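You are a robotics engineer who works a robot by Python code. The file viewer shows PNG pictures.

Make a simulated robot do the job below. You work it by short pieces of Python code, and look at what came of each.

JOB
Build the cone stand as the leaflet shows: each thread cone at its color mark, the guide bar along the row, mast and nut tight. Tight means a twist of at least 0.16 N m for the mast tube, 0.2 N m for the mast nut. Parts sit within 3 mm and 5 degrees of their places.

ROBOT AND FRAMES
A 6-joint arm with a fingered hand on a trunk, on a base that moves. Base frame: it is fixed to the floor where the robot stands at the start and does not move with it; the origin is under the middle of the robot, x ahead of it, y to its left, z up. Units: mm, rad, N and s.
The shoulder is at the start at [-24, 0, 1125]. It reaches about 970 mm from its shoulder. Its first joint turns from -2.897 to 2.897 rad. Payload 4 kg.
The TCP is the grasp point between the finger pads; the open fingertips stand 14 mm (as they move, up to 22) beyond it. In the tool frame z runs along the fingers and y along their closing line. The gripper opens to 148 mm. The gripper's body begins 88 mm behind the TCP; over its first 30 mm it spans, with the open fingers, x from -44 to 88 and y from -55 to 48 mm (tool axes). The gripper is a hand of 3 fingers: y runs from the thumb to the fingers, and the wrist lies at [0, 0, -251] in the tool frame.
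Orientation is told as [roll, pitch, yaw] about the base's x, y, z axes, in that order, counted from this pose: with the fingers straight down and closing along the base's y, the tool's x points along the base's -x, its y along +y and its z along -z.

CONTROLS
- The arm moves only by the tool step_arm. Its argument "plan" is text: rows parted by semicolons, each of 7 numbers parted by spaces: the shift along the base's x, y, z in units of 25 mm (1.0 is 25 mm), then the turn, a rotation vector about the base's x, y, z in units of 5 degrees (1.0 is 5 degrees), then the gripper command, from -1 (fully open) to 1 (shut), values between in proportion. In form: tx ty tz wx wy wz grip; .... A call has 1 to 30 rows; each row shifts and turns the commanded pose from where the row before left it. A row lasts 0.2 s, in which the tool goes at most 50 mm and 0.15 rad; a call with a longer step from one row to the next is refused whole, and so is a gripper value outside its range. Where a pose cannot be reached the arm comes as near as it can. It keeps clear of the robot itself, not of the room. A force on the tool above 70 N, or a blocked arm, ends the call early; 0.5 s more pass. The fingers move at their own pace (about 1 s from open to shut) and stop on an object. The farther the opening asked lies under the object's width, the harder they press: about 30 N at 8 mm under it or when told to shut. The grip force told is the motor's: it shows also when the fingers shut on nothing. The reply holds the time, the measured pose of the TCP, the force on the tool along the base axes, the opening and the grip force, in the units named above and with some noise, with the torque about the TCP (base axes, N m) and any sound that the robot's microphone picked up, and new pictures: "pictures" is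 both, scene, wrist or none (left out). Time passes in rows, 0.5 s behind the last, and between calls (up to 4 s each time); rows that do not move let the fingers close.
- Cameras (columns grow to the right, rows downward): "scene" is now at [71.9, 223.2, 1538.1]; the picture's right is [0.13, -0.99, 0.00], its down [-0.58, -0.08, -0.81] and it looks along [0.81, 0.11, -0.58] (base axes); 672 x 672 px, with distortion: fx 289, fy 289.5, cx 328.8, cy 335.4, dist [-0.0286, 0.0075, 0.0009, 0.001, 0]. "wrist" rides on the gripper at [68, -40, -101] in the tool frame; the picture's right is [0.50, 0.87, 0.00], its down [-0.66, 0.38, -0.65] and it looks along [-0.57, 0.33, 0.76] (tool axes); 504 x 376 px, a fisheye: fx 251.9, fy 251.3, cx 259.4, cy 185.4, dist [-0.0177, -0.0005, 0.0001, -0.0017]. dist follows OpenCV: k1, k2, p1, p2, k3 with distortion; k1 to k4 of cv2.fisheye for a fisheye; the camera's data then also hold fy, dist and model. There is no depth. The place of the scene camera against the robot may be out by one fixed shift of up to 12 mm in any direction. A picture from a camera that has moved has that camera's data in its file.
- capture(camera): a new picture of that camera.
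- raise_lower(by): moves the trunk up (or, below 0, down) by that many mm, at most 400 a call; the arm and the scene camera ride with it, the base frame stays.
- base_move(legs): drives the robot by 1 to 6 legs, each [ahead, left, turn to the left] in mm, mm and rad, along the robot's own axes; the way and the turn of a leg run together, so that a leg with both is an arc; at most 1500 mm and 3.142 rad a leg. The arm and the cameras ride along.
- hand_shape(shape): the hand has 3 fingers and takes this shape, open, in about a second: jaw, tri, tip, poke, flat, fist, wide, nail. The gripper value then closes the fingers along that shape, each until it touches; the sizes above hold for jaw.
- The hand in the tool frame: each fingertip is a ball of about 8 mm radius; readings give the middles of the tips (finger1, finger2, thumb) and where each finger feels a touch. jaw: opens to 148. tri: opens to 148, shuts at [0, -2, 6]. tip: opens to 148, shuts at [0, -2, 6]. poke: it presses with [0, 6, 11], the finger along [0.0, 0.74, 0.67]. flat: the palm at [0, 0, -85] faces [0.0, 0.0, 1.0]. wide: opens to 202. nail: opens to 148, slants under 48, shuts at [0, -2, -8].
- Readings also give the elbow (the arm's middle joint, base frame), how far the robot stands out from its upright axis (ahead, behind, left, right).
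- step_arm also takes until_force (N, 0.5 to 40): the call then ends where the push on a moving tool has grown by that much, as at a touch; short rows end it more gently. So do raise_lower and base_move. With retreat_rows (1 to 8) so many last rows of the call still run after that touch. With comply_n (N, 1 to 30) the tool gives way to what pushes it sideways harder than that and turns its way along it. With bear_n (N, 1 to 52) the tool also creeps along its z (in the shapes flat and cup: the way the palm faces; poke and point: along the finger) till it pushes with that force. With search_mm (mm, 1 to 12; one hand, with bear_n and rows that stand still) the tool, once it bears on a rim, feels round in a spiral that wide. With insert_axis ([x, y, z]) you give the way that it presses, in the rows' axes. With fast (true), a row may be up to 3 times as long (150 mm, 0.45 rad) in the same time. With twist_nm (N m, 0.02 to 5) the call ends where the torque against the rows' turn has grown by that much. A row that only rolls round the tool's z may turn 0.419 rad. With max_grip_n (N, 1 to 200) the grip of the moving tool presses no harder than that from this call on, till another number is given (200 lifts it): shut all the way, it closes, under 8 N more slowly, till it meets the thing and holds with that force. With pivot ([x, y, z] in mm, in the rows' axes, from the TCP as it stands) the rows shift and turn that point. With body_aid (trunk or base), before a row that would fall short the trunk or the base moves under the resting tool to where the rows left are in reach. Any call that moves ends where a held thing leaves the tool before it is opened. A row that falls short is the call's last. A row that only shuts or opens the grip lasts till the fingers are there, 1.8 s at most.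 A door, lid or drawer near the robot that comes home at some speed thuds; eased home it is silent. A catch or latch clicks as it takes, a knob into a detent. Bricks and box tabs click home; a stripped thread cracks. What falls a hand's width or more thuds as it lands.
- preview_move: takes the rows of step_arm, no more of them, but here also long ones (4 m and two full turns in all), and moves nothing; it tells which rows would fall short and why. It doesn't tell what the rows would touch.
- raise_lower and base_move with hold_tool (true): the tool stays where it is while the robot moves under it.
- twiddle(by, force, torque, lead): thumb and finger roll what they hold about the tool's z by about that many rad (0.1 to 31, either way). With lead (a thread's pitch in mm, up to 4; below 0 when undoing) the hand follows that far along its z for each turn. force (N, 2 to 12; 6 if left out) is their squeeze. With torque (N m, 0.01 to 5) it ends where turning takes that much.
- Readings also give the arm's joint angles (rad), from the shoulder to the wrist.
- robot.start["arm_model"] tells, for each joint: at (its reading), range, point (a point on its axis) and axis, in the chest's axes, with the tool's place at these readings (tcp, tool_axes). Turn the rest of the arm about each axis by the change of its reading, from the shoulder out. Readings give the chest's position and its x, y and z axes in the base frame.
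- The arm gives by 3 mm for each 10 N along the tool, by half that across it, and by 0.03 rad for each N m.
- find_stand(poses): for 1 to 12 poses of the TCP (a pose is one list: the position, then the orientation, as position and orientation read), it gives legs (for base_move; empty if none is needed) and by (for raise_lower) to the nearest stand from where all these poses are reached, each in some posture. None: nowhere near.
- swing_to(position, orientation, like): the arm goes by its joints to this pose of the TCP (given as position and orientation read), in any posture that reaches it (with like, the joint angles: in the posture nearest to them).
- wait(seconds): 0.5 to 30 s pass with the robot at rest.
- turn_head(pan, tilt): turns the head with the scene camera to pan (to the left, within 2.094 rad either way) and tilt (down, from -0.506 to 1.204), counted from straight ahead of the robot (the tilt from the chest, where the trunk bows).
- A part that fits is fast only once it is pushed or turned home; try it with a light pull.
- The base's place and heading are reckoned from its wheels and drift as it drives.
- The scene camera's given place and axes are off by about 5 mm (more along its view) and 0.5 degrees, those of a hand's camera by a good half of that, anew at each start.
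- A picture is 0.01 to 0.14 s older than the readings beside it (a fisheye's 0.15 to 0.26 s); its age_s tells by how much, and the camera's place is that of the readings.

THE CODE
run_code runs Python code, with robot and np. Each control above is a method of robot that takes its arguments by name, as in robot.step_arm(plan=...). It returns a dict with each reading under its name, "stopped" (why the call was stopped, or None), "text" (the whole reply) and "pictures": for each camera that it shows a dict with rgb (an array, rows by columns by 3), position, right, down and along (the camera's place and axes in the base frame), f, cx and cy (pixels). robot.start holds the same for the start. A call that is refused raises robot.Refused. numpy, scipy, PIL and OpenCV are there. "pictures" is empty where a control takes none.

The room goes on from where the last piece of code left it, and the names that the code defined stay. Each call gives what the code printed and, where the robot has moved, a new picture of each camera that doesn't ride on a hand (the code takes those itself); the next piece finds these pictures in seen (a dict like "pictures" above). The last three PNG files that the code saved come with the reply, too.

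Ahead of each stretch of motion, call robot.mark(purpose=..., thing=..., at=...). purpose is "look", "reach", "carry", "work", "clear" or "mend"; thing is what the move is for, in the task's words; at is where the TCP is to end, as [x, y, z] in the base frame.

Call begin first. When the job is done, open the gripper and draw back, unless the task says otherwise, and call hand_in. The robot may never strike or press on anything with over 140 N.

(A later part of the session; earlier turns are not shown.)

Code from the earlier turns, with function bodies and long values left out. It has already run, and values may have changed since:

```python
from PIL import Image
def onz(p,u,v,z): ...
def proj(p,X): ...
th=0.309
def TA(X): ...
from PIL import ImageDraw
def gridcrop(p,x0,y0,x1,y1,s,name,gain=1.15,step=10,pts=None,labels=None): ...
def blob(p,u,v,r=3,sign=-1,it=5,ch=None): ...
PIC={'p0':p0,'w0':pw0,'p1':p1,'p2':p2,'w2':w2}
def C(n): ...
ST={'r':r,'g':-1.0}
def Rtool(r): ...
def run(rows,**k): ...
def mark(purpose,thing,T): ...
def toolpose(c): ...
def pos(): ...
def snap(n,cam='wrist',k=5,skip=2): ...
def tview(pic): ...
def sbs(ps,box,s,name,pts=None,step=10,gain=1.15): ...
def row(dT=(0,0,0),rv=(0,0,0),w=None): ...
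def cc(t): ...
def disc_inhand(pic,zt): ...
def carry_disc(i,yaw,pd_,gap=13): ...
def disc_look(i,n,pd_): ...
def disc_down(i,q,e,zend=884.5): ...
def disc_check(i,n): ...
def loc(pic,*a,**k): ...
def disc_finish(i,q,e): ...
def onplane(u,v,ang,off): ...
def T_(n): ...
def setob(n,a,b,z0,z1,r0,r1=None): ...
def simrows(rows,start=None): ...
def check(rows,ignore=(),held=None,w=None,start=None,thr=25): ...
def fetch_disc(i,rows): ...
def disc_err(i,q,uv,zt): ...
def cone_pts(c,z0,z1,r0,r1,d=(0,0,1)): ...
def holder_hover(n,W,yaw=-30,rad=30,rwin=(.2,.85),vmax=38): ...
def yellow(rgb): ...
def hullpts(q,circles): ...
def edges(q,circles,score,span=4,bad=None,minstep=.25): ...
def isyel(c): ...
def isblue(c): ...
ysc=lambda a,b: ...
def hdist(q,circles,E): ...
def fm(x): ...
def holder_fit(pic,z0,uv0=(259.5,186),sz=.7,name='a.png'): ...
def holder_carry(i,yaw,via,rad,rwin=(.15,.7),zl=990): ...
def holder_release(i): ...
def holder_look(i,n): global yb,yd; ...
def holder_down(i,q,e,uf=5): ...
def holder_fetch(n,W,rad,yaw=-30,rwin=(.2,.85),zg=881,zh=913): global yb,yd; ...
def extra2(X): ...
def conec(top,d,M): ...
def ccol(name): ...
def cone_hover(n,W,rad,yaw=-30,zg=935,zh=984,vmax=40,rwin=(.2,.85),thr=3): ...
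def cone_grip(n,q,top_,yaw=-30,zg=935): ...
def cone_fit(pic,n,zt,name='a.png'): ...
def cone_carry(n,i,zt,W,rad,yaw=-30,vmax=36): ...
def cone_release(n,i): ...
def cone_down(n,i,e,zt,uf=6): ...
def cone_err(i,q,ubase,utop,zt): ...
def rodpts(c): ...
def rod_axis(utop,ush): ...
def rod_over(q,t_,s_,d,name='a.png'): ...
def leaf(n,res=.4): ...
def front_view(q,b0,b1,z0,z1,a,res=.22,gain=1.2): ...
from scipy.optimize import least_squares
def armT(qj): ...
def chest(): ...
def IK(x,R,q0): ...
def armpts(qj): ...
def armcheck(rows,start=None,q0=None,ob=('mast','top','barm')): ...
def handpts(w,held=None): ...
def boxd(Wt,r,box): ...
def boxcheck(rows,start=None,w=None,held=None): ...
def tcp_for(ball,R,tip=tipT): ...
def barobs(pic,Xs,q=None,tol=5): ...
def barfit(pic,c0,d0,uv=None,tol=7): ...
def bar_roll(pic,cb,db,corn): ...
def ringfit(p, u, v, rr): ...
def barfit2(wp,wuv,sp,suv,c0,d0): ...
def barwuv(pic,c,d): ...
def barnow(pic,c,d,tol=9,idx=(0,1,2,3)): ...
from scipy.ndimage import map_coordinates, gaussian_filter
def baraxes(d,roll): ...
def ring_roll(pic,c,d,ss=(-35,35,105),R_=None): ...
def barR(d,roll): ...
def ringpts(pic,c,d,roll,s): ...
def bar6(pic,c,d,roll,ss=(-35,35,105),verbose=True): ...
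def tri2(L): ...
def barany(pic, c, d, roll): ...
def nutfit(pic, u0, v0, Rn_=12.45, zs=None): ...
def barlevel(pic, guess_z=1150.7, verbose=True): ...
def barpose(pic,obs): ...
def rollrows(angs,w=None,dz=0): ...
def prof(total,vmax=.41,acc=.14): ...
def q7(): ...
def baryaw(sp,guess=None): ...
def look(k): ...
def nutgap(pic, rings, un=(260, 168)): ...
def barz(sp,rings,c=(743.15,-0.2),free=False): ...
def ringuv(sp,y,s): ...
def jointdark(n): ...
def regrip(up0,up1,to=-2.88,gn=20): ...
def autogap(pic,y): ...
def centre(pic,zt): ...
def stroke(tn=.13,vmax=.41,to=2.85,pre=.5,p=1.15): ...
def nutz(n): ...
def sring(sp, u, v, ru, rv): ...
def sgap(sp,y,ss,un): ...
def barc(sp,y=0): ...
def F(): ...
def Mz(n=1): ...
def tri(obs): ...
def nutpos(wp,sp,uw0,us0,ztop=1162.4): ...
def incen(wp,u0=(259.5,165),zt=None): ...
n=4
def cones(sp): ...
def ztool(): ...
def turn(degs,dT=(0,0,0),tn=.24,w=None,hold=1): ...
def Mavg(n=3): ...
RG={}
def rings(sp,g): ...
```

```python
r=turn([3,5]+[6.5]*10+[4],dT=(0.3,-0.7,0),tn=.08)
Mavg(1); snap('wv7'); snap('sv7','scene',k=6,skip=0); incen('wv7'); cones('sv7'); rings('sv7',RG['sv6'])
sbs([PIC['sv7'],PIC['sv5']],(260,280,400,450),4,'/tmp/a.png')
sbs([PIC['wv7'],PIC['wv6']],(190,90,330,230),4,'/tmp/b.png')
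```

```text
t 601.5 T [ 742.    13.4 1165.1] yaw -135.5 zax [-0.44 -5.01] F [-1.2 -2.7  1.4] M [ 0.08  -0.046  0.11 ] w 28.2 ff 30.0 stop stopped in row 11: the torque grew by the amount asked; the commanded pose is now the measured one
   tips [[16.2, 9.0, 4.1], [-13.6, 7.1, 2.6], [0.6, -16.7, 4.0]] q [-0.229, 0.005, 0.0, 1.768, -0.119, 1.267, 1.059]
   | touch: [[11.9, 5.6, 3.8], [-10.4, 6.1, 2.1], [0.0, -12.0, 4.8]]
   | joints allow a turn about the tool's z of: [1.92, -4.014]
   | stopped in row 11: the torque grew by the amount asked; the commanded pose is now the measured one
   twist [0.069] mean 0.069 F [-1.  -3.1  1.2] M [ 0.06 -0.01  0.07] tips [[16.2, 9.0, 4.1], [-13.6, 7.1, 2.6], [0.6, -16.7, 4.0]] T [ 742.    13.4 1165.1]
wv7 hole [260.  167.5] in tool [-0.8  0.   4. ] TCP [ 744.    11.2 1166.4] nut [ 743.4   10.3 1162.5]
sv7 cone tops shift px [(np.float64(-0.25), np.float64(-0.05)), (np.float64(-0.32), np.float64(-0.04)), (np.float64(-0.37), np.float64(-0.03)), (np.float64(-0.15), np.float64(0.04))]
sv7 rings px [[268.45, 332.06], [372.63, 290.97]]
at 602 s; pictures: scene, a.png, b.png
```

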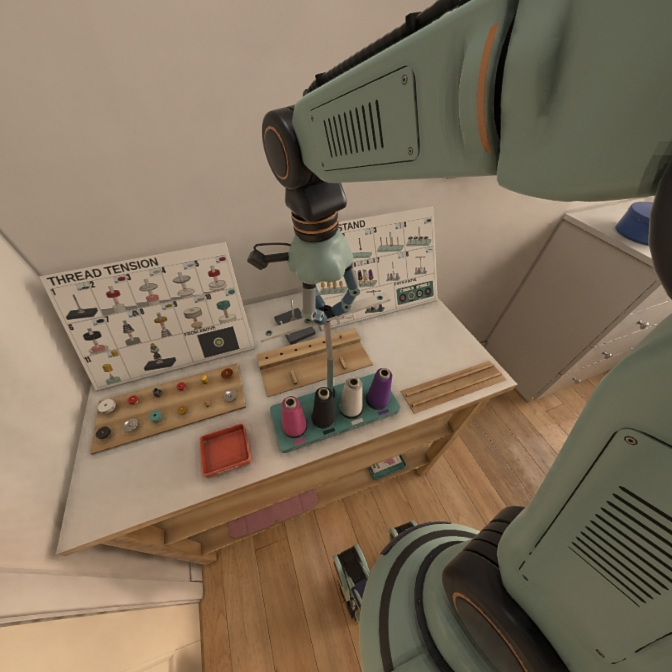

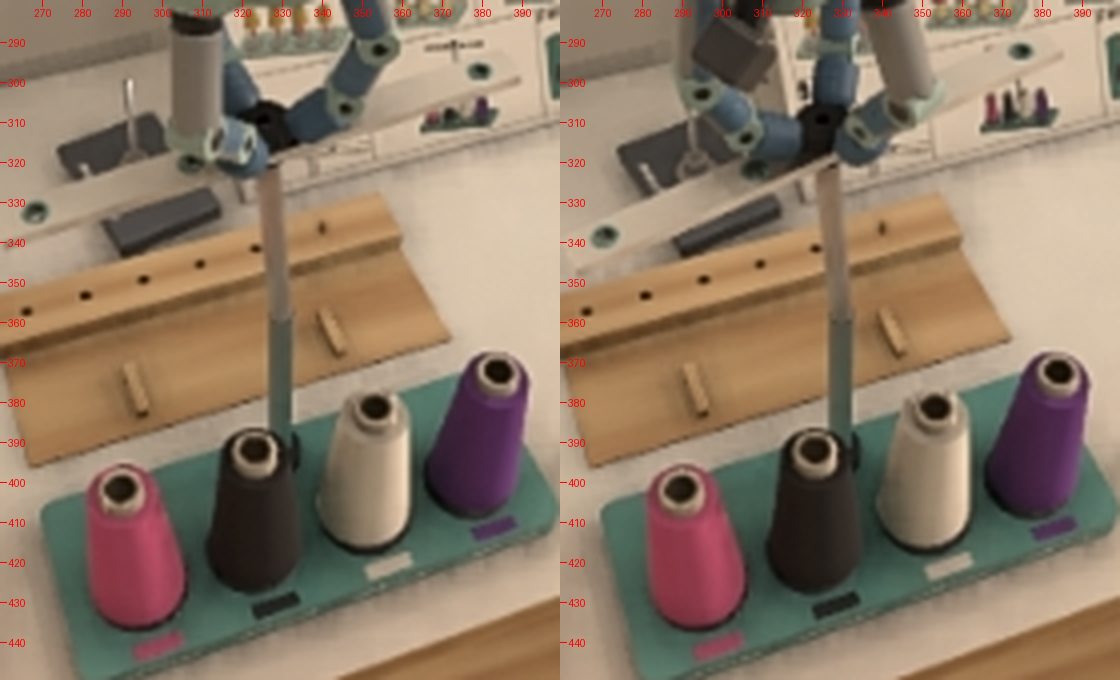

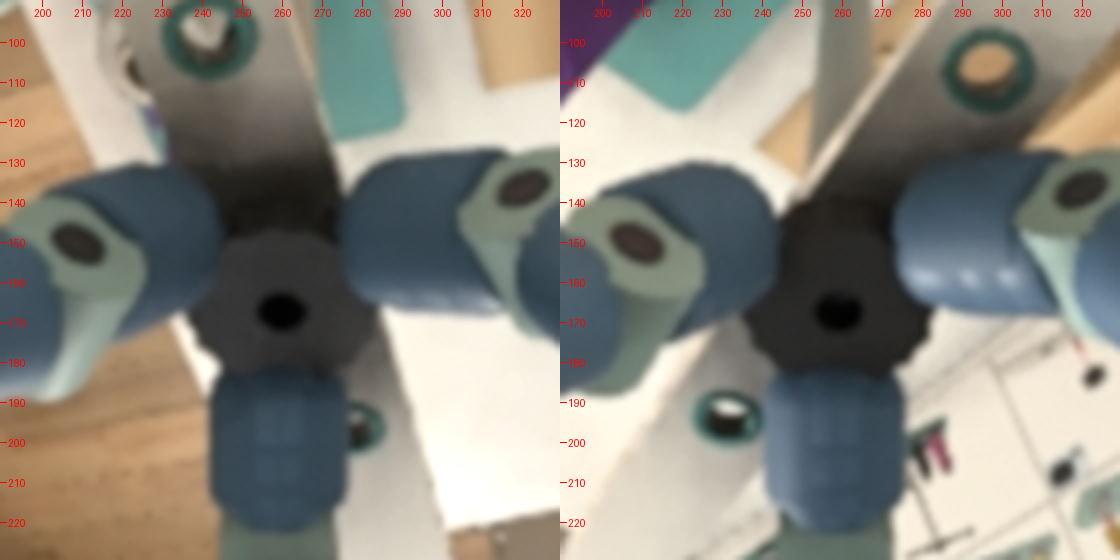

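```python
r=run([row([.2,.6,-2]),row([.2,.6,-2]),row(),row()])
Mavg(1); snap('sv8','scene',k=6,skip=0); cones('sv8'); rings('sv8',[(268.4,332),(379.5,297)])
```

```text
t 602.8 T [ 741.3   14.1 1164.3] yaw -135.7 zax [-0.22 -5.09] F [-0.4 -3.9  9.5] M [ 0.038 -0.012  0.14 ] w 28.3 ff 30.1 stop None
   tips [[15.4, 8.7, 4.5], [-14.1, 7.7, 3.1], [0.1, -17.2, 3.2]] q [-0.229, 0.005, 0.0, 1.77, -0.12, 1.264, 1.061]
   | mean force: [-0.42, -3.38, 9.14]
   | touch: [[11.5, 7.4, 4.2], [-11.0, 6.5, 3.6], [-0.3, -12.0, 2.8]]
   | joints allow a turn about the tool's z of: [1.92, -4.014]
   twist [0.087] mean 0.087 F [-1.2 -3.   9.3] M [ 0.05 -0.04  0.09] tips [[15.4, 8.7, 4.5], [-14.1, 7.7, 3.1], [0.1, -17.2, 3.2]] T [ 741.3   14.1 1164.3]
sv8 cone tops shift px [(np.float64(-0.34), np.float64(-0.09)), (np.float64(-0.38), np.float64(-0.15)), (np.float64(-0.45), np.float64(-0.09)), (np.float64(-0.26), np.float64(-0.06))]
sv8 rings px [[267.85, 331.27], [379.76, 297.9]]
at 603 s; pictures: scene
```

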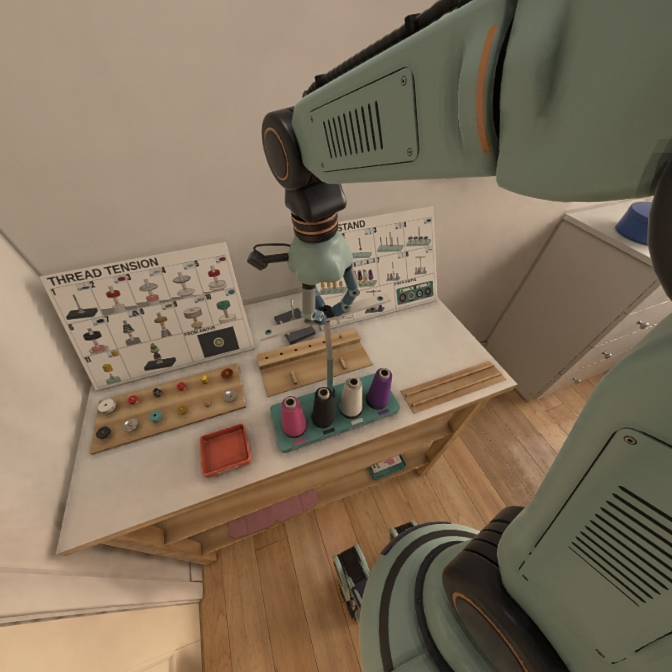

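```python
r=run([row([.4,1,0]),row([.4,1,0]),row(),row()])
f=TA(r['mean force'])
if -8<f[1]<-4.2:
    r=turn([2.5]*5,tn=.15)
Mavg(2); snap('sv9','scene',k=6,skip=0); cones('sv9'); rings('sv9',RG['sv8']); snap('wv9'); incen('wv9')
sbs([PIC['wv9'],PIC['wv7']],(190,90,330,230),4,'/tmp/b.png')
```

```text
t 604.2 T [ 742.5   14.4 1164.3] yaw -135.6 zax [-0.17 -5.14] F [-3.2 -5.9  9.2] M [ 0.026 -0.019  0.11 ] w 28.6 ff 30.1 stop None
   tips [[15.4, 8.7, 4.5], [-14.1, 7.7, 3.1], [0.1, -17.2, 3.2]] q [-0.232, 0.009, 0.0, 1.766, -0.122, 1.265, 1.066]
   | mean force: [-0.07, -6.02, 9.71]
   | touch: [[10.9, 7.2, 3.7], [-11.1, 5.6, 3.2], [-1.1, -12.0, 2.8]]
   | joints allow a turn about the tool's z of: [1.92, -4.014]
t 605.5 T [ 743.1   15.2 1164.9] yaw -147.7 zax [-0.28 -5.32] F [-3.4 -3.4  6.5] M [ 0.057 -0.018  0.17 ] w 28.6 ff 29.6 stop None
   tips [[16.5, 9.4, 4.5], [-13.6, 9.1, 3.4], [0.1, -17.2, 3.2]] q [-0.234, 0.012, 0.0, 1.763, -0.126, 1.269, 1.279]
   | touch: [[11.9, 6.1, 3.9], [-10.2, 7.0, 3.0], [-0.2, -12.4, 2.6]]
   | joints allow a turn about the tool's z of: [1.571, -4.189]
   twist [0.168 0.16 ] mean 0.164 F [-3.3 -4.6  6.6] M [ 0.   -0.    0.16] tips [[16.5, 9.4, 4.5], [-13.6, 9.1, 3.4], [0.1, -17.2, 3.2]] T [ 743.3   15.2 1164.8]
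sv9 cone tops shift px [(np.float64(-0.38), np.float64(-0.12)), (np.float64(-0.49), np.float64(-0.15)), (np.float64(-0.55), np.float64(-0.16)), (np.float64(-0.42), np.float64(-0.15))]
sv9 rings px [[266.51, 327.66], [380.85, 300.11]]
wv9 hole [260.7 168.9] in tool [-0.7  0.4  2.9] TCP [ 744.6   12.6 1165.3] nut [ 744.2   11.6 1162.5]
at 607 s; pictures: scene, b.png
```

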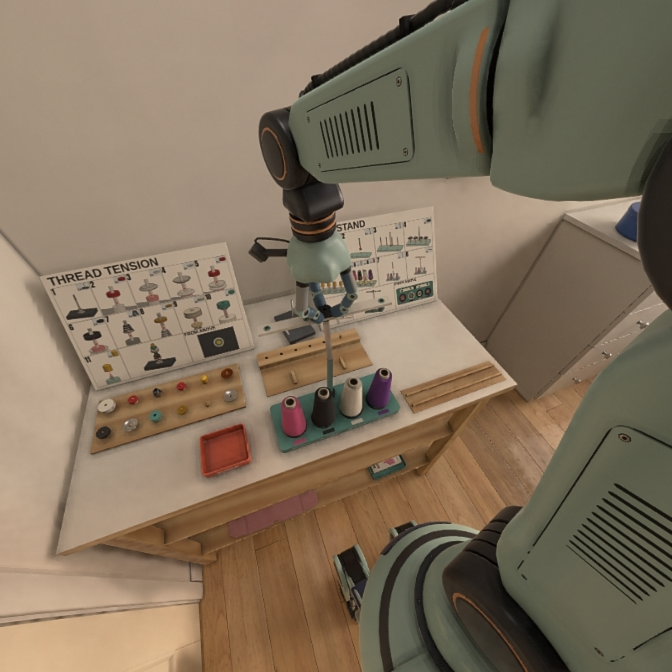

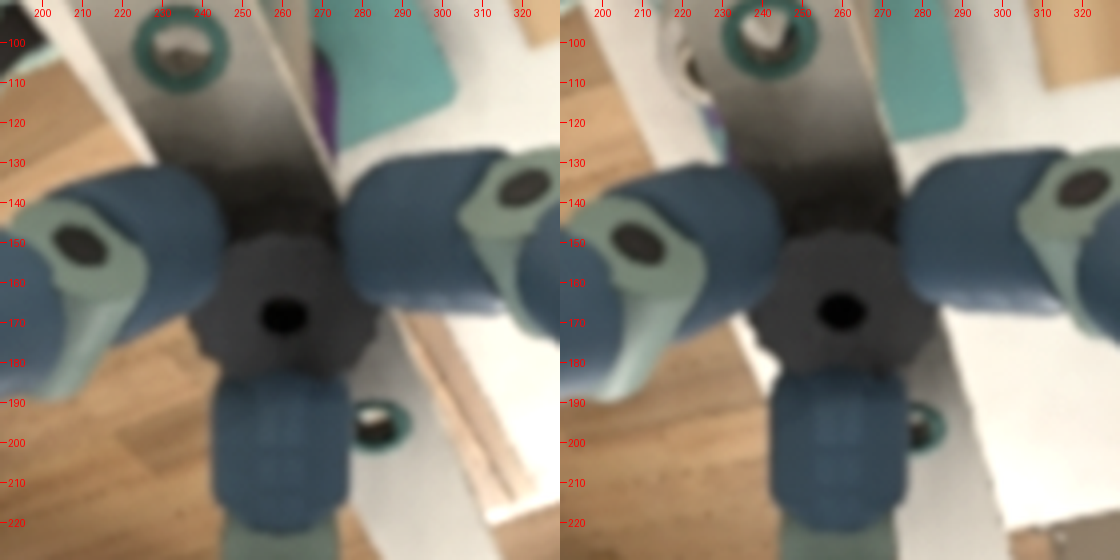

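```python
r=run([row([-.6,.8,-2]),row([-.6,.8,-2]),row(),row()])
Mavg(1); snap('sva','scene',k=6,skip=0); cones('sva'); rings('sva',RG['sv9'])
```

```text
t 607.4 T [ 740.7   17.1 1162.8] yaw -148.0 zax [-0.04 -5.43] F [-2.2 -6.8 16.1] M [-0.034 -0.042  0.15 ] w 28.8 ff 30.8 stop None
   tips [[15.1, 9.7, 3.9], [-15.4, 9.0, 2.6], [-0.3, -16.3, 2.9]] q [-0.241, 0.009, 0.0, 1.77, -0.129, 1.262, 1.29]
   | mean force: [0.03, -6.81, 15.77]
   | touch: [[11.0, 7.1, 4.3], [-10.2, 6.7, 3.5], [-0.3, -11.1, 3.0]]
   | joints allow a turn about the tool's z of: [1.571, -4.189]
   twist [0.143] mean 0.143 F [-1.9 -6.3 15.7] M [ 0.   -0.06  0.15] tips [[15.1, 9.7, 3.9], [-15.4, 9.0, 2.6], [-0.3, -16.3, 2.9]] T [ 740.6   17.1 1162.8]
sva cone tops shift px [(np.float64(-0.47), np.float64(-0.21)), (np.float64(-0.69), np.float64(-0.17)), (np.float64(-0.64), np.float64(-0.12)), (np.float64(-0.6), np.float64(-0.13))]
sva rings px [[265.88, 326.9], [381.16, 301.64]]
at 608 s; pictures: scene
```

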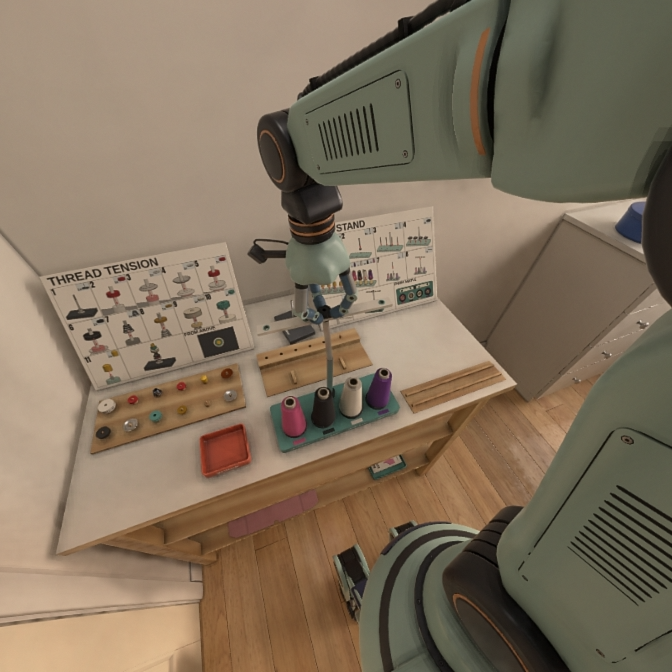

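```python
z=ztool()
r=run([row([-.15,.15,-.1],rv=z*2.5)]*5+[row()],twist_nm=.12)
Mavg(2); snap('svb','scene',k=6,skip=0); cones('svb'); rings('svb',RG['sva']); snap('wvb'); incen('wvb')
sbs([PIC['wvb'],PIC['wv9']],(190,90,330,230),4,'/tmp/b.png')
```

```text
t 609.2 T [ 740.3   17.7 1162.4] yaw -160.6 zax [ 0.24 -5.32] F [-1.4 -5.6 15.1] M [-0.034 -0.042  0.14 ] w 29.5 ff 30.2 stop None
   tips [[16.3, 8.2, 2.9], [-12.1, 10.6, 2.0], [-0.2, -15.1, 3.0]] q [-0.243, 0.005, 0.0, 1.777, -0.129, 1.255, 1.515]
   | touch: [[13.3, 5.8, 3.0], [-9.4, 8.4, 1.6], [0.8, -11.1, 4.0]]
   | joints allow a turn about the tool's z of: [1.396, -4.538]
   twist [0.172 0.139] mean 0.155 F [-0.  -5.5 14.6] M [-0.06 -0.04  0.16] tips [[16.5, 8.9, 2.0], [-13.3, 9.1, 3.1], [-0.7, -16.0, 3.8]] T [ 741.6   16.1 1163.1]
svb cone tops shift px [(np.float64(-0.41), np.float64(-0.09)), (np.float64(-0.58), np.float64(-0.09)), (np.float64(-0.58), np.float64(-0.09)), (np.float64(-0.53), np.float64(-0.05))]
svb rings px [[265.59, 323.19], [382.76, 305.2]]
wvb hole [262. 171.] in tool [-0.7  1.2  1.7] TCP [ 743.8   14.9 1164.1] nut [ 743.5   13.3 1162.5]
at 610 s; pictures: scene, b.png
```

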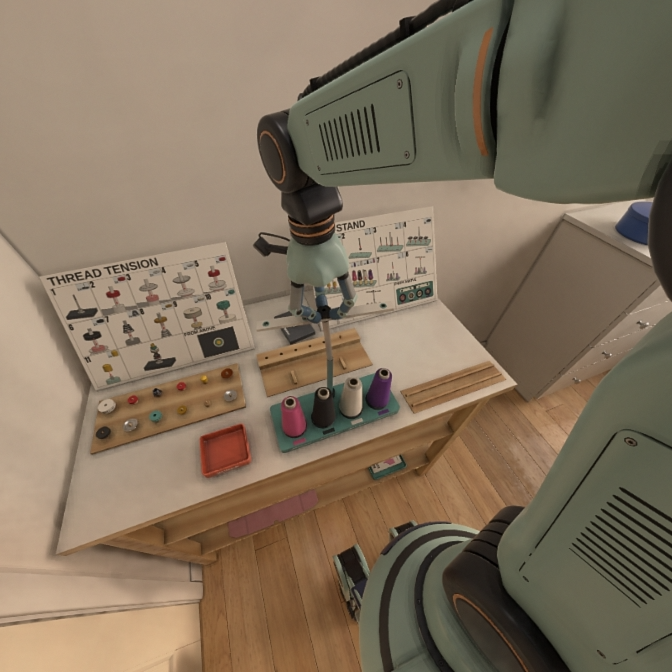

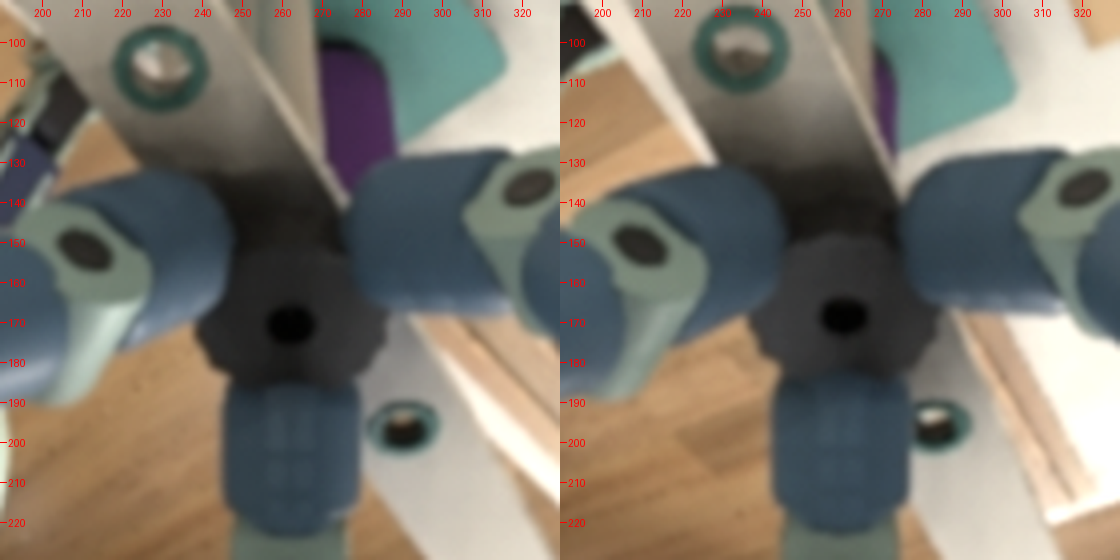

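```python
def polar(wp,u0,zt,rr=np.arange(8,17,.1),aa=np.arange(0,360,1.)):
    tq=tview(wp); uw=blob(PIC[wp],*u0,6); c=onz(tq,*uw,zt)
    A,Rr=np.meshgrid(np.radians(aa),rr); P=np.stack([c[0]+Rr*np.cos(A),c[1]+Rr*np.sin(A),0*A+zt],-1).reshape(-1,3)
    uv=proj(tq,P); g=PIC[wp]['rgb'].astype(float)
    return np.stack([map_coordinates(g[...,k],[uv[:,1],uv[:,0]],order=3).reshape(A.shape) for k in range(3)],-1)
ims=[]
for wp,u0,zt in [('wv3',(265,162.4),3),('wv4',(260,165.7),3),('wv5',(259,168),2),('wv6',(259.3,168),2),('wv7',(260,167.5),2),('wv9',(260.7,169),1.5),('wvb',(262,171),1)]:
    im=polar(wp,u0,zt); ims.append(np.clip((im/255)**.6*255,0,255).astype(np.uint8)); ims.append(np.full((2,360,3),255,np.uint8))
im=Image.fromarray(np.vstack(ims)).resize((360*4,int(len(np.vstack(ims))*1.5)),Image.LANCZOS); d=ImageDraw.Draw(im)
for a in range(0,360,10): d.line((a*4+2,0,a*4+2,8),fill=(255,0,0)); d.text((a*4-4,10),str(a),fill=(255,0,0))
im.save('/tmp/a.png')
for wp,r1,r2 in [('wv5',(311,121),(218,185)),('wv6',(296.5,107),(231,194)),('wv7',(241.5,97),(276,196)),('wv9',(234.5,101.5),(283,195.5)),('wvb',(229.5,106.5),(290,196))]:
    tq=tview(wp); a=ringfit(PIC[wp],*r1,12); b=ringfit(PIC[wp],*r2,9); 
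    s=least_squares(lambda z:np.linalg.norm(onz(tq,*a,z[0])-onz(tq,*b,z[0]))-69.6,[14]); A=onz(tq,*a,s.x[0]); B=onz(tq,*b,s.x[0])
    rr_=PIC[wp]['r']; print(wp,'ring z',s.x.round(1),'mid',((A+B)/2).round(1),'ang in tool',np.degrees(np.arctan2(*(A-B)[1::-1])).round(1),'hand yaw',round(np.degrees(rr_['orientation'][2]-th),1))
```

```text
wv5 ring z [18.7] mid [-2.2  0.2 18.7] ang in tool 22.3 hand yaw -60.9
wv6 ring z [15.] mid [-0.8 -0.  15. ] ang in tool 1.4 hand yaw -79.6
wv7 ring z [15.3] mid [ 1.1  1.3 15.3] ang in tool -48.4 hand yaw -135.5
wv9 ring z [15.6] mid [ 0.2  1.1 15.6] ang in tool -53.7 hand yaw -147.8
wvb ring z [13.3] mid [ 0.5  1.8 13.3] ang in tool -59.7 hand yaw -160.5
at 610 s; pictures: a.png
```

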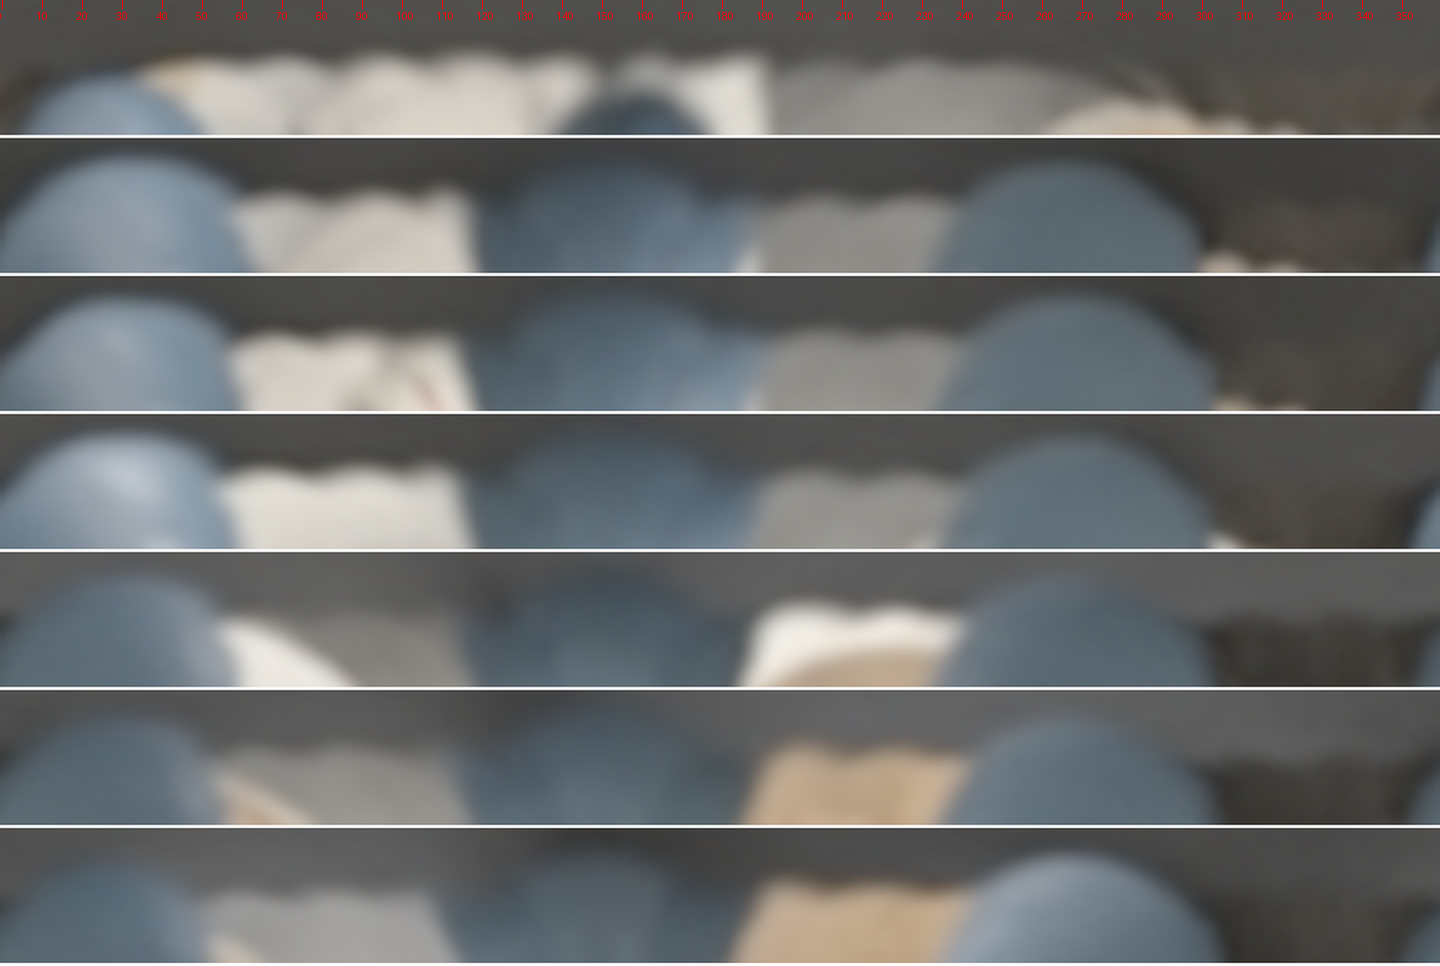

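```python
def shiftpx(sa,sb,box):
    x0,y0,x1,y1=box; A=gaussian_filter(PIC[sa]['rgb'].astype(float).mean(2),.7); B=gaussian_filter(PIC[sb]['rgb'].astype(float).mean(2),.7)
    Y,X=np.mgrid[y0:y1,x0:x1]; b=B[y0:y1,x0:x1]; b=(b-b.mean())/b.std()
    def f(d):
        a=map_coordinates(A,[Y+d[1],X+d[0]],order=3,prefilter=False); return ((a-a.mean())/a.std()-b2).ravel()
    b2=map_coordinates(B,[Y,X],order=3,prefilter=False); b2=(b2-b2.mean())/b2.std()
    return least_squares(f,[0.01,0.01],diff_step=None,x_scale=1.0).x.round(2)
BX={'tray':(196,420,256,480),'rack':(262,342,305,392),'rackR':(400,360,500,412),'plateL':(266,400,300,452),'plateR':(372,395,402,420),'pinktop':(282,394,300,412),'purpletop':(376,365,394,382)}
def slid(sp):
    print(sp,{k:tuple(float(x) for x in shiftpx(sp,'sne',b)) for k,b in BX.items()})
for sp in ['sv2','sv5','sv6','sv7','sv9','sva','svb']: slid(sp)
```

```text
sv2 {'tray': (-0.0, -0.04), 'rack': (-0.04, -0.01), 'rackR': (-0.01, -0.04), 'plateL': (0.0, -0.01), 'plateR': (0.03, 0.03), 'pinktop': (0.02, -0.02), 'purpletop': (-0.07, -0.05)}
sv5 {'tray': (-0.1, 0.01), 'rack': (-0.24, 0.07), 'rackR': (-0.07, -0.05), 'plateL': (-0.26, 0.1), 'plateR': (-0.11, 0.07), 'pinktop': (-0.22, 0.08), 'purpletop': (-0.26, 0.03)}
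sv6 {'tray': (-0.22, 0.04), 'rack': (-0.3, 0.07), 'rackR': (-0.18, -0.07), 'plateL': (-0.47, 0.11), 'plateR': (-0.11, 0.11), 'pinktop': (-0.42, 0.12), 'purpletop': (-0.47, 0.06)}
sv7 {'tray': (-0.08, -0.05), 'rack': (-0.2, 0.05), 'rackR': (-0.13, -0.09), 'plateL': (-0.3, 0.04), 'plateR': (-0.04, 0.1), 'pinktop': (-0.26, 0.07), 'purpletop': (-0.32, -0.03)}
sv9 {'tray': (-0.16, -0.17), 'rack': (-0.28, 0.04), 'rackR': (-0.29, -0.18), 'plateL': (-0.53, -0.13), 'plateR': (-0.29, 0.02), 'pinktop': (-0.52, -0.17), 'purpletop': (-0.51, -0.17)}
sva {'tray': (-0.21, -0.18), 'rack': (-0.33, 0.03), 'rackR': (-0.36, -0.21), 'plateL': (-0.64, -0.13), 'plateR': (-0.31, -0.02), 'pinktop': (-0.68, -0.11), 'purpletop': (-0.65, -0.15)}
svb {'tray': (-0.24, -0.08), 'rack': (-0.31, 0.05), 'rackR': (-0.28, -0.15), 'plateL': (-0.61, -0.07), 'plateR': (-0.22, -0.0), 'pinktop': (-0.6, -0.08), 'purpletop': (-0.56, -0.05)}
at 610 s; pictures: none, as the robot has not moved
```

```python
mark('work','mast nut (side load to brake the rod)',[742.5,-13,1164])
z=ztool(); r0=ST['r']; p=TA(r0['position']); print(p,np.degrees(z[:2]))
fr=np.array([.07,.14,.19,.2,.19,.14,.07]); dz=[1.2,1.2,.8,.2,-.3,-.5,-.3]
tot=np.array([742.8-p[0],-12.5-(p[1]+1.0),0])
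rows=[row(tot*f+[0,0,h],rv=np.array([10.3,0,0])*f-z*4*f) for f,h in zip(fr,dz)]+[row(),row()]
r=run(rows)
Mavg(1); snap('svc','scene',k=6,skip=0); slid('svc'); snap('wvc'); incen('wvc',(260,169))
sbs([PIC['svc'],PIC['svb']],(260,280,400,450),4,'/tmp/a.png')
sbs([PIC['wvc'],PIC['wvb']],(190,90,330,230),4,'/tmp/b.png')
```

```text
[ 741.63009931   16.1296557  1163.1       ] [ 0.24898503 -5.31471672]
t 612.6 T [ 740.6   -7.9 1158.9] yaw -156.9 zax [-0.44  5.54] F [-3.2  1.9  0.7] M [ 0.021 -0.196 -0.13 ] w 24.8 ff 29.9 stop None
   tips [[28.8, -10.2, 2.0], [11.1, 16.1, -8.0], [0.3, -8.2, -1.0]] q [-0.047, -0.017, 0.0, 1.81, 0.098, 1.222, 1.183]
   | mean force: [-2.42, 1.79, 4.66]
   | touch: [[24.8, -7.8, 5.8], [11.9, 12.7, -2.5], [3.7, -5.9, -1.0]]
   | joints allow a turn about the tool's z of: [1.745, -4.189]
   twist [-0.01] mean -0.01 F [-3.3  2.2  1.4] M [ 0.01 -0.11 -0.02] tips [[29.8, -9.3, 2.5], [8.1, 17.1, -4.9], [0.0, -9.1, -0.8]] T [ 740.5   -8.1 1159.3]
svc {'tray': (0.49, -0.12), 'rack': (0.62, -0.11), 'rackR': (0.49, 0.15), 'plateL': (-0.81, -4.98), 'plateR': (1.6, -0.55), 'pinktop': (-0.45, -0.19), 'purpletop': (3.54, 0.88)}
wvc hole [268.1 170.2] in tool [2.3 3.  0.2] TCP [ 747.9   -7.4 1162.6] nut [ 751.1   -9.3 1162.2]
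at 614 s; pictures: scene, a.png, b.png
```

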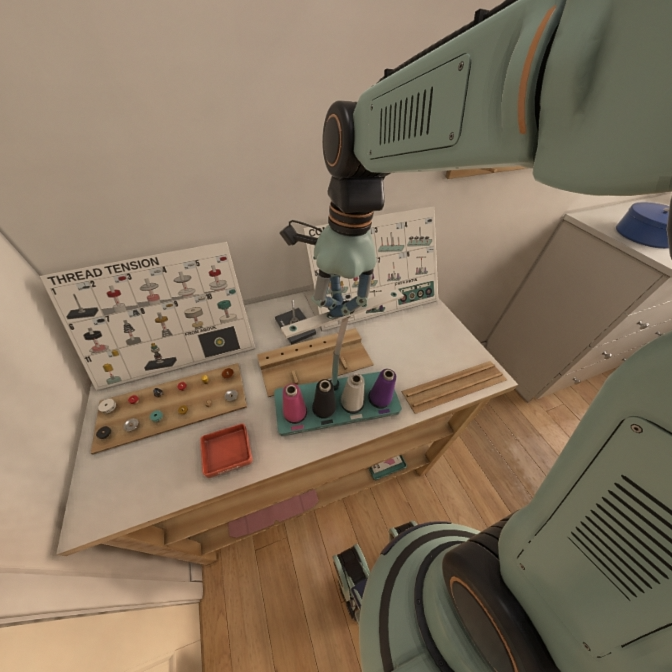

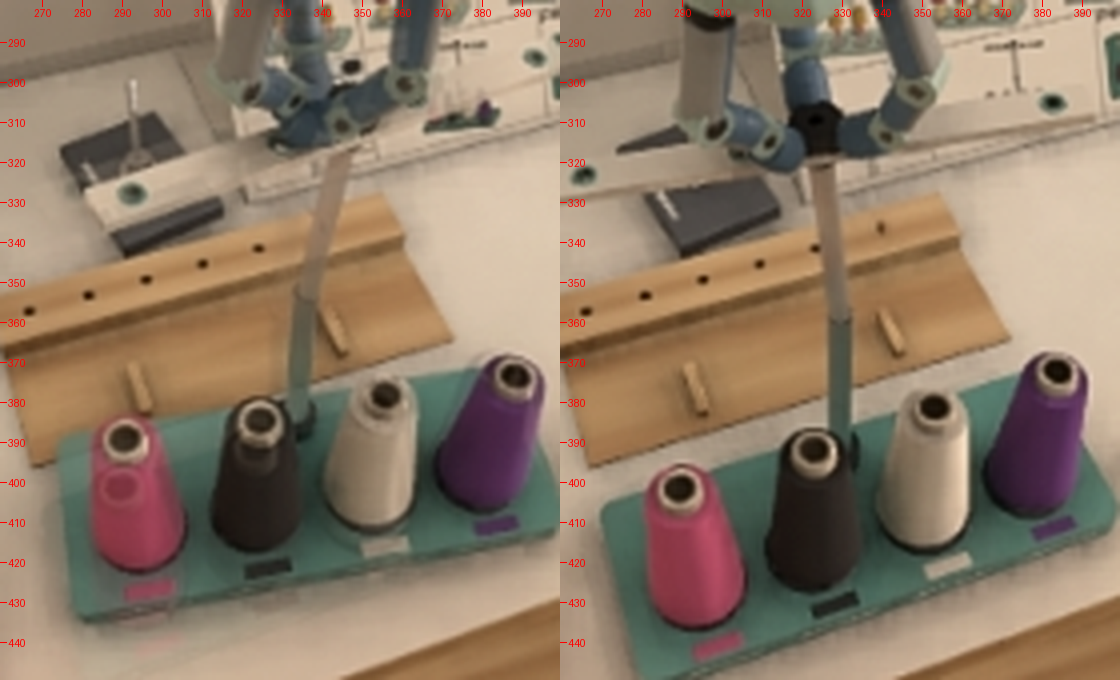

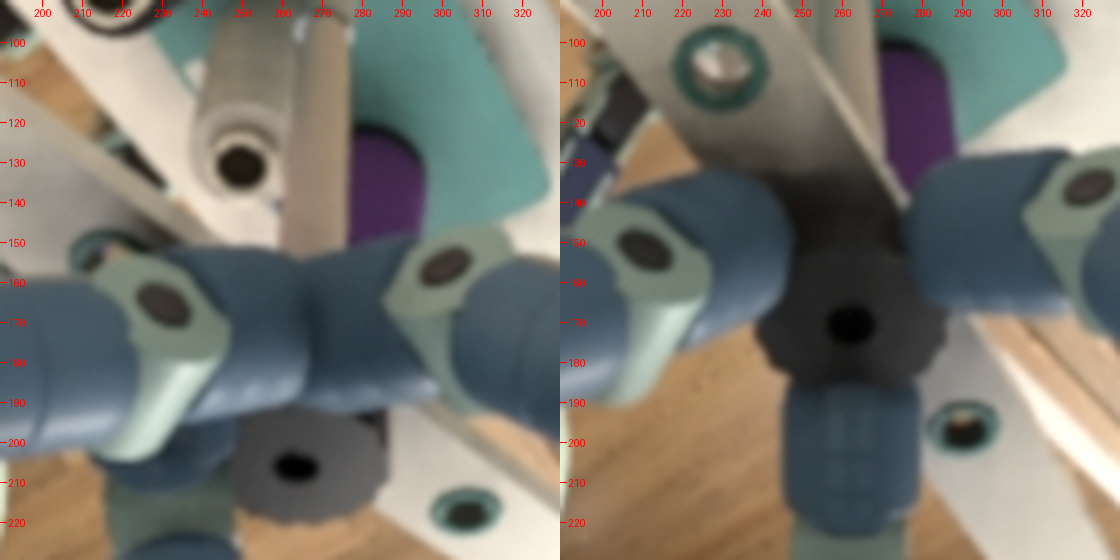

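```python
F(); print(ST['r']['text'])
snap('svd','scene',k=4,skip=0); snap('wvd',k=3)
sbs([PIC['svd'],PIC['sne']],(255,275,410,460),4,'/tmp/a.png')
Image.fromarray(PIC['wvd']['rgb'].astype(np.uint8)).resize((1260,940)).save('/tmp/b.png')
print(pos())
```

```text
t 614.3 T [ 744.2   -4.8 1164.3] meanF [ 7.9 10.8 13.2] M [-0.035  0.053  0.06 ] []
clock: 614.3
position: [710.4, 221.7, 1164.3]
orientation: [-0.09, 0.032, -2.424]
force: [4.5, 12.7, 16.4]
mean force: [4.24, 12.66, 13.23]
wrist_torque: [-0.05, 0.04, 0.06]
grip_width: 5.3
finger_force: 8.0
shape: tip
fingertips: [[2.4, 6.8, -0.7], [-8.4, -11.0, -1.1], [-0.5, -0.3, -2.2]]
touch: [[0.3, 5.2, 2.6], -, -]
joint angles: [-0.054, -0.012, 0.0, 1.787, 0.094, 1.237, 1.187]
elbow: [403.9, 75.3, 1493.6]
trunk travel left (down, up): [-275.0, 42.0]
robot x, y, heading: [349.1, 57.4, 0.308]
stands out: [468.0, 278.0, 357.0, 260.0]
chest position: [297.4, 41.4, 1129.6]
chest axes: [[0.9435, 0.3037, -0.1325], [-0.3065, 0.9519, -0.0013], [0.1257, 0.0419, 0.9912]]
head pan, tilt: [-0.351, 0.848]
[ 746.43491627   -8.13190448 1165.98875314]
at 615 s; pictures: scene, a.png, b.png
```

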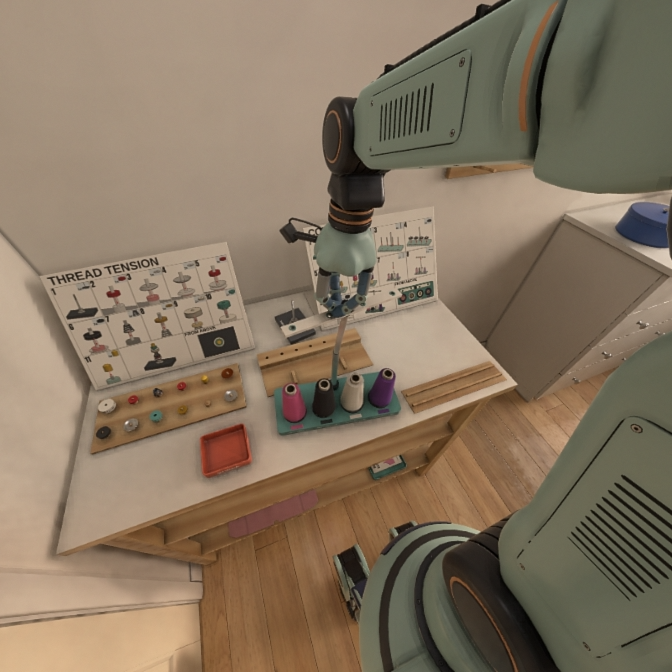

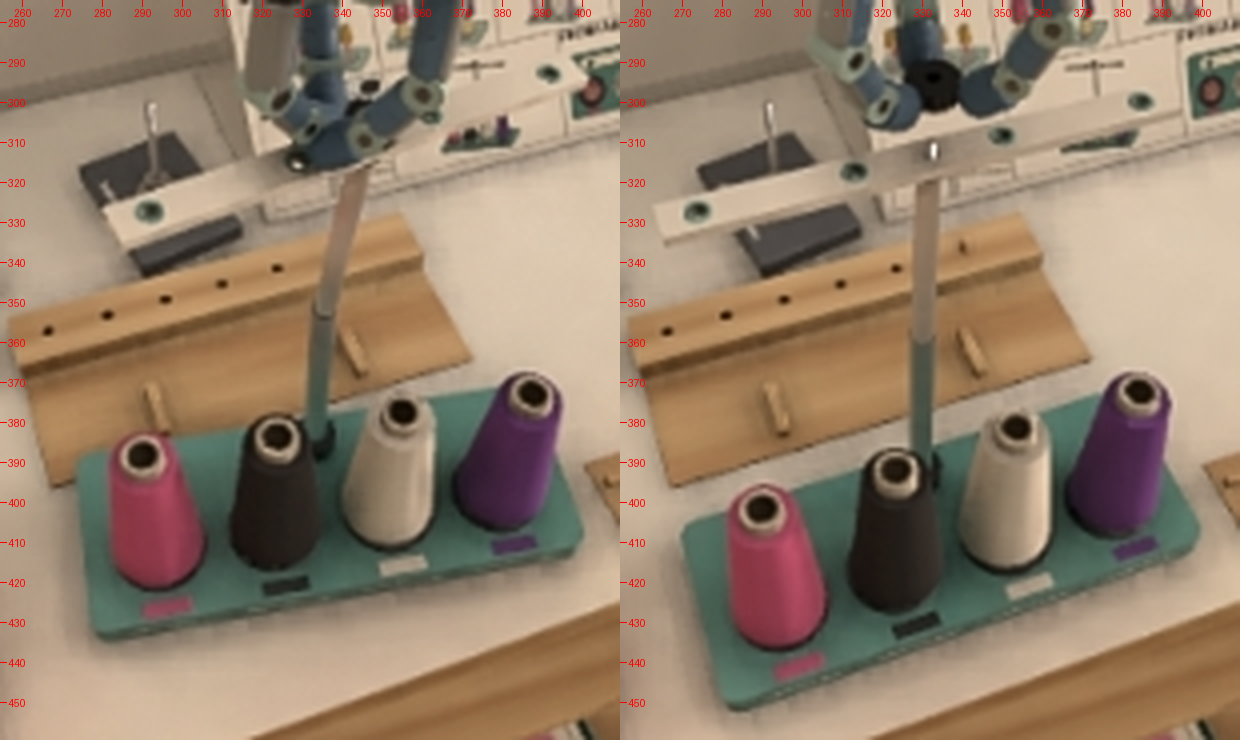

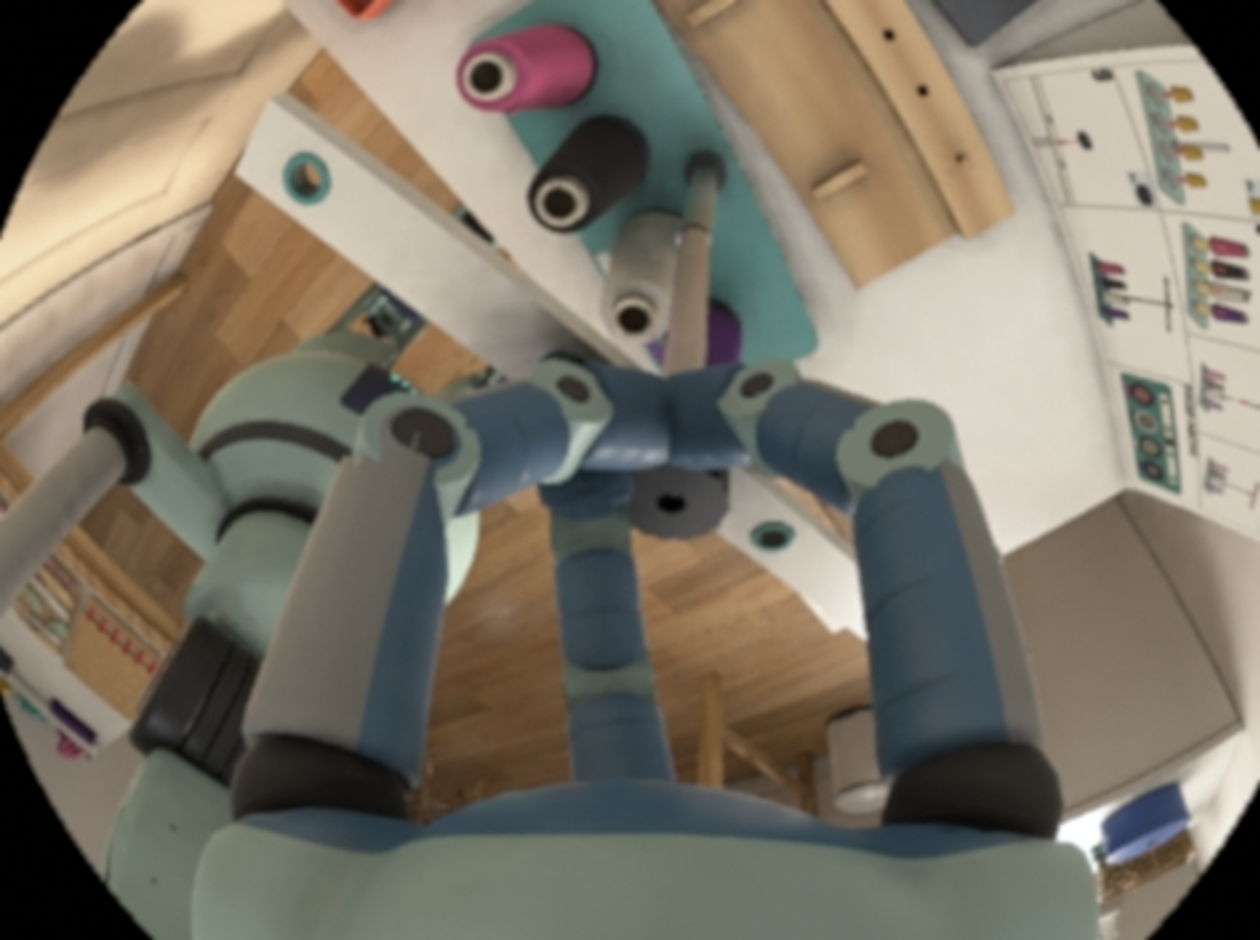

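```python
CT=np.array([TA(onz(C('sne'),*blob(PIC['sne'],*b,3.5),0)) for b in [(290.74,401.53),(323.95,392.13),(353.9,381.54),(384.42,372.37)]])
# cone-top height from the two cameras in the undisturbed state
for s0,w0 in [((323.95,392.13),(264,21)),((353.9,381.54),(213.5,54)),((384.42,372.37),(165,87.5))]:
    print(tri([(C('sv2'),blob(PIC['sv2'],*s0,3.5)),(C('wv2'),blob(PIC['wv2'],*w0,7))]))
print('now')
for s0,w0 in [((290,388.3),(194.5,31)),((323.7,383.7),(223.5,80.5)),((355,377.3),(253.5,128))]:
    print(tri([(C('svd'),blob(PIC['svd'],*s0,3.5)),(C('wvd'),blob(PIC['wvd'],*w0,7))]))
print('joint',tri([(C('svd'),(335.4,353.3)),(C('wvd'),(277,93.5))]))
uw=blob(PIC['wvd'],268.5,201,4); x_,R_=toolpose(PIC['wvd'])
for zt in (0,4,8,12):
    pt=onz(tview('wvd'),*uw,zt); print(zt,pt.round(1),TA(x_+R_@pt).round(1))
for s0,w0 in [((291.7,327.3),(122.7,71)),((362,303.7),(309,214))]:
    print('ring',tri([(C('svd'),blob(PIC['svd'],*s0,3.2)),(C('wvd'),ringfit(PIC['wvd'],*w0,10))]))
```

```text
(array([690.72962001,  34.88738339, 983.65596023]), [array([-0.11,  0.  ]), array([-0.2 ,  0.04])])
(array([692.99562513, -33.59855694, 984.84788035]), [array([ 0.07, -0.02]), array([ 0.13, -0.07])])
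(array([ 691.66111643, -105.46582449,  985.29808283]), [array([ 0.04, -0.03]), array([ 0.06, -0.06])])
now
(array([719.50950217,  98.05017077, 987.60154701]), [array([0.03, 0.  ]), array([-0.02, -0.05])])
(array([707.12994489,  28.85091413, 987.78168991]), [array([ 0.01, -0.  ]), array([-0.01, -0.02])])
(array([699.28981172, -38.7579976 , 988.27993753]), [array([ 0.13, -0.06]), array([-0.13, -0.21])])
joint (array([ 752.81540324,  -13.03105722, 1017.68010271]), [array([ 0.08, -0.03]), array([-0.09, -0.16])])
0 [-16.3  14.3   0. ] [ 737.1  -27.7 1164.2]
4 [-19.6  16.4   4. ] [ 734.9  -30.5 1159.9]
8 [-22.9  18.5   8. ] [ 732.7  -33.4 1155.7]
12 [-26.2  20.7  12. ] [ 730.5  -36.3 1151.4]
ring (array([ 722.83378235,   77.55477542, 1160.79785283]), [array([-0.02, -0.  ]), array([0.03, 0.05])])
ring (array([ 747.08556639,  -58.57505902, 1152.99525874]), [array([ 0.14, -0.15]), array([-0.32, -0.45])])
at 615 s; pictures: none, as the robot has not moved
```

```python
mark('mend','mast nut (release the leaning rod)',[750.5,-3,1174])
rows=[row([3,2,2]),row([3,2,2.5]),row([2,2,2],w=18),row([0,0,1.5],w=24),row([0,0,2],w=32),row([0,0,2],rv=(-1.5,0,0),w=44),row([0,0,2],rv=(-2,0,0),w=60),row([0,0,1],rv=(-2,0,0),w=60),row(w=60),row(w=60)]
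r=run(rows)
F(); snap('sve','scene',k=6,skip=1); snap('wve')
sbs([PIC['sve'],PIC['sne']],(255,275,410,460),4,'/tmp/a.png')
Image.fromarray(PIC['wve']['rgb'].astype(np.uint8)).resize((1260,940)).save('/tmp/b.png')
print(pos())
```

```text
t 617.4 T [ 751.2   -5.  1173.1] yaw -156.6 zax [-0.65 -0.22] F [ 0.4 -0.4  0.1] M [0.013 0.006 0.03 ] w 59.6 ff 0.0 stop None
   tips [[33.4, 19.9, 5.9], [-33.2, 19.0, 5.8], [0.4, -38.4, 5.9]] q [-0.124, 0.009, 0.0, 1.735, -0.019, 1.278, 1.295]
   | mean force: [-0.19, 0.08, -0.15]
   | joints allow a turn about the tool's z of: [1.571, -4.189]
   t 617.9 T [ 751.2   -5.  1173.1] meanF [ 0.1 -0.1 -0.1] M [-0.01   0.003 -0.02 ] []
[ 752.8750874    -6.24066474 1172.64696059]
at 618 s; pictures: scene, a.png, b.png
```

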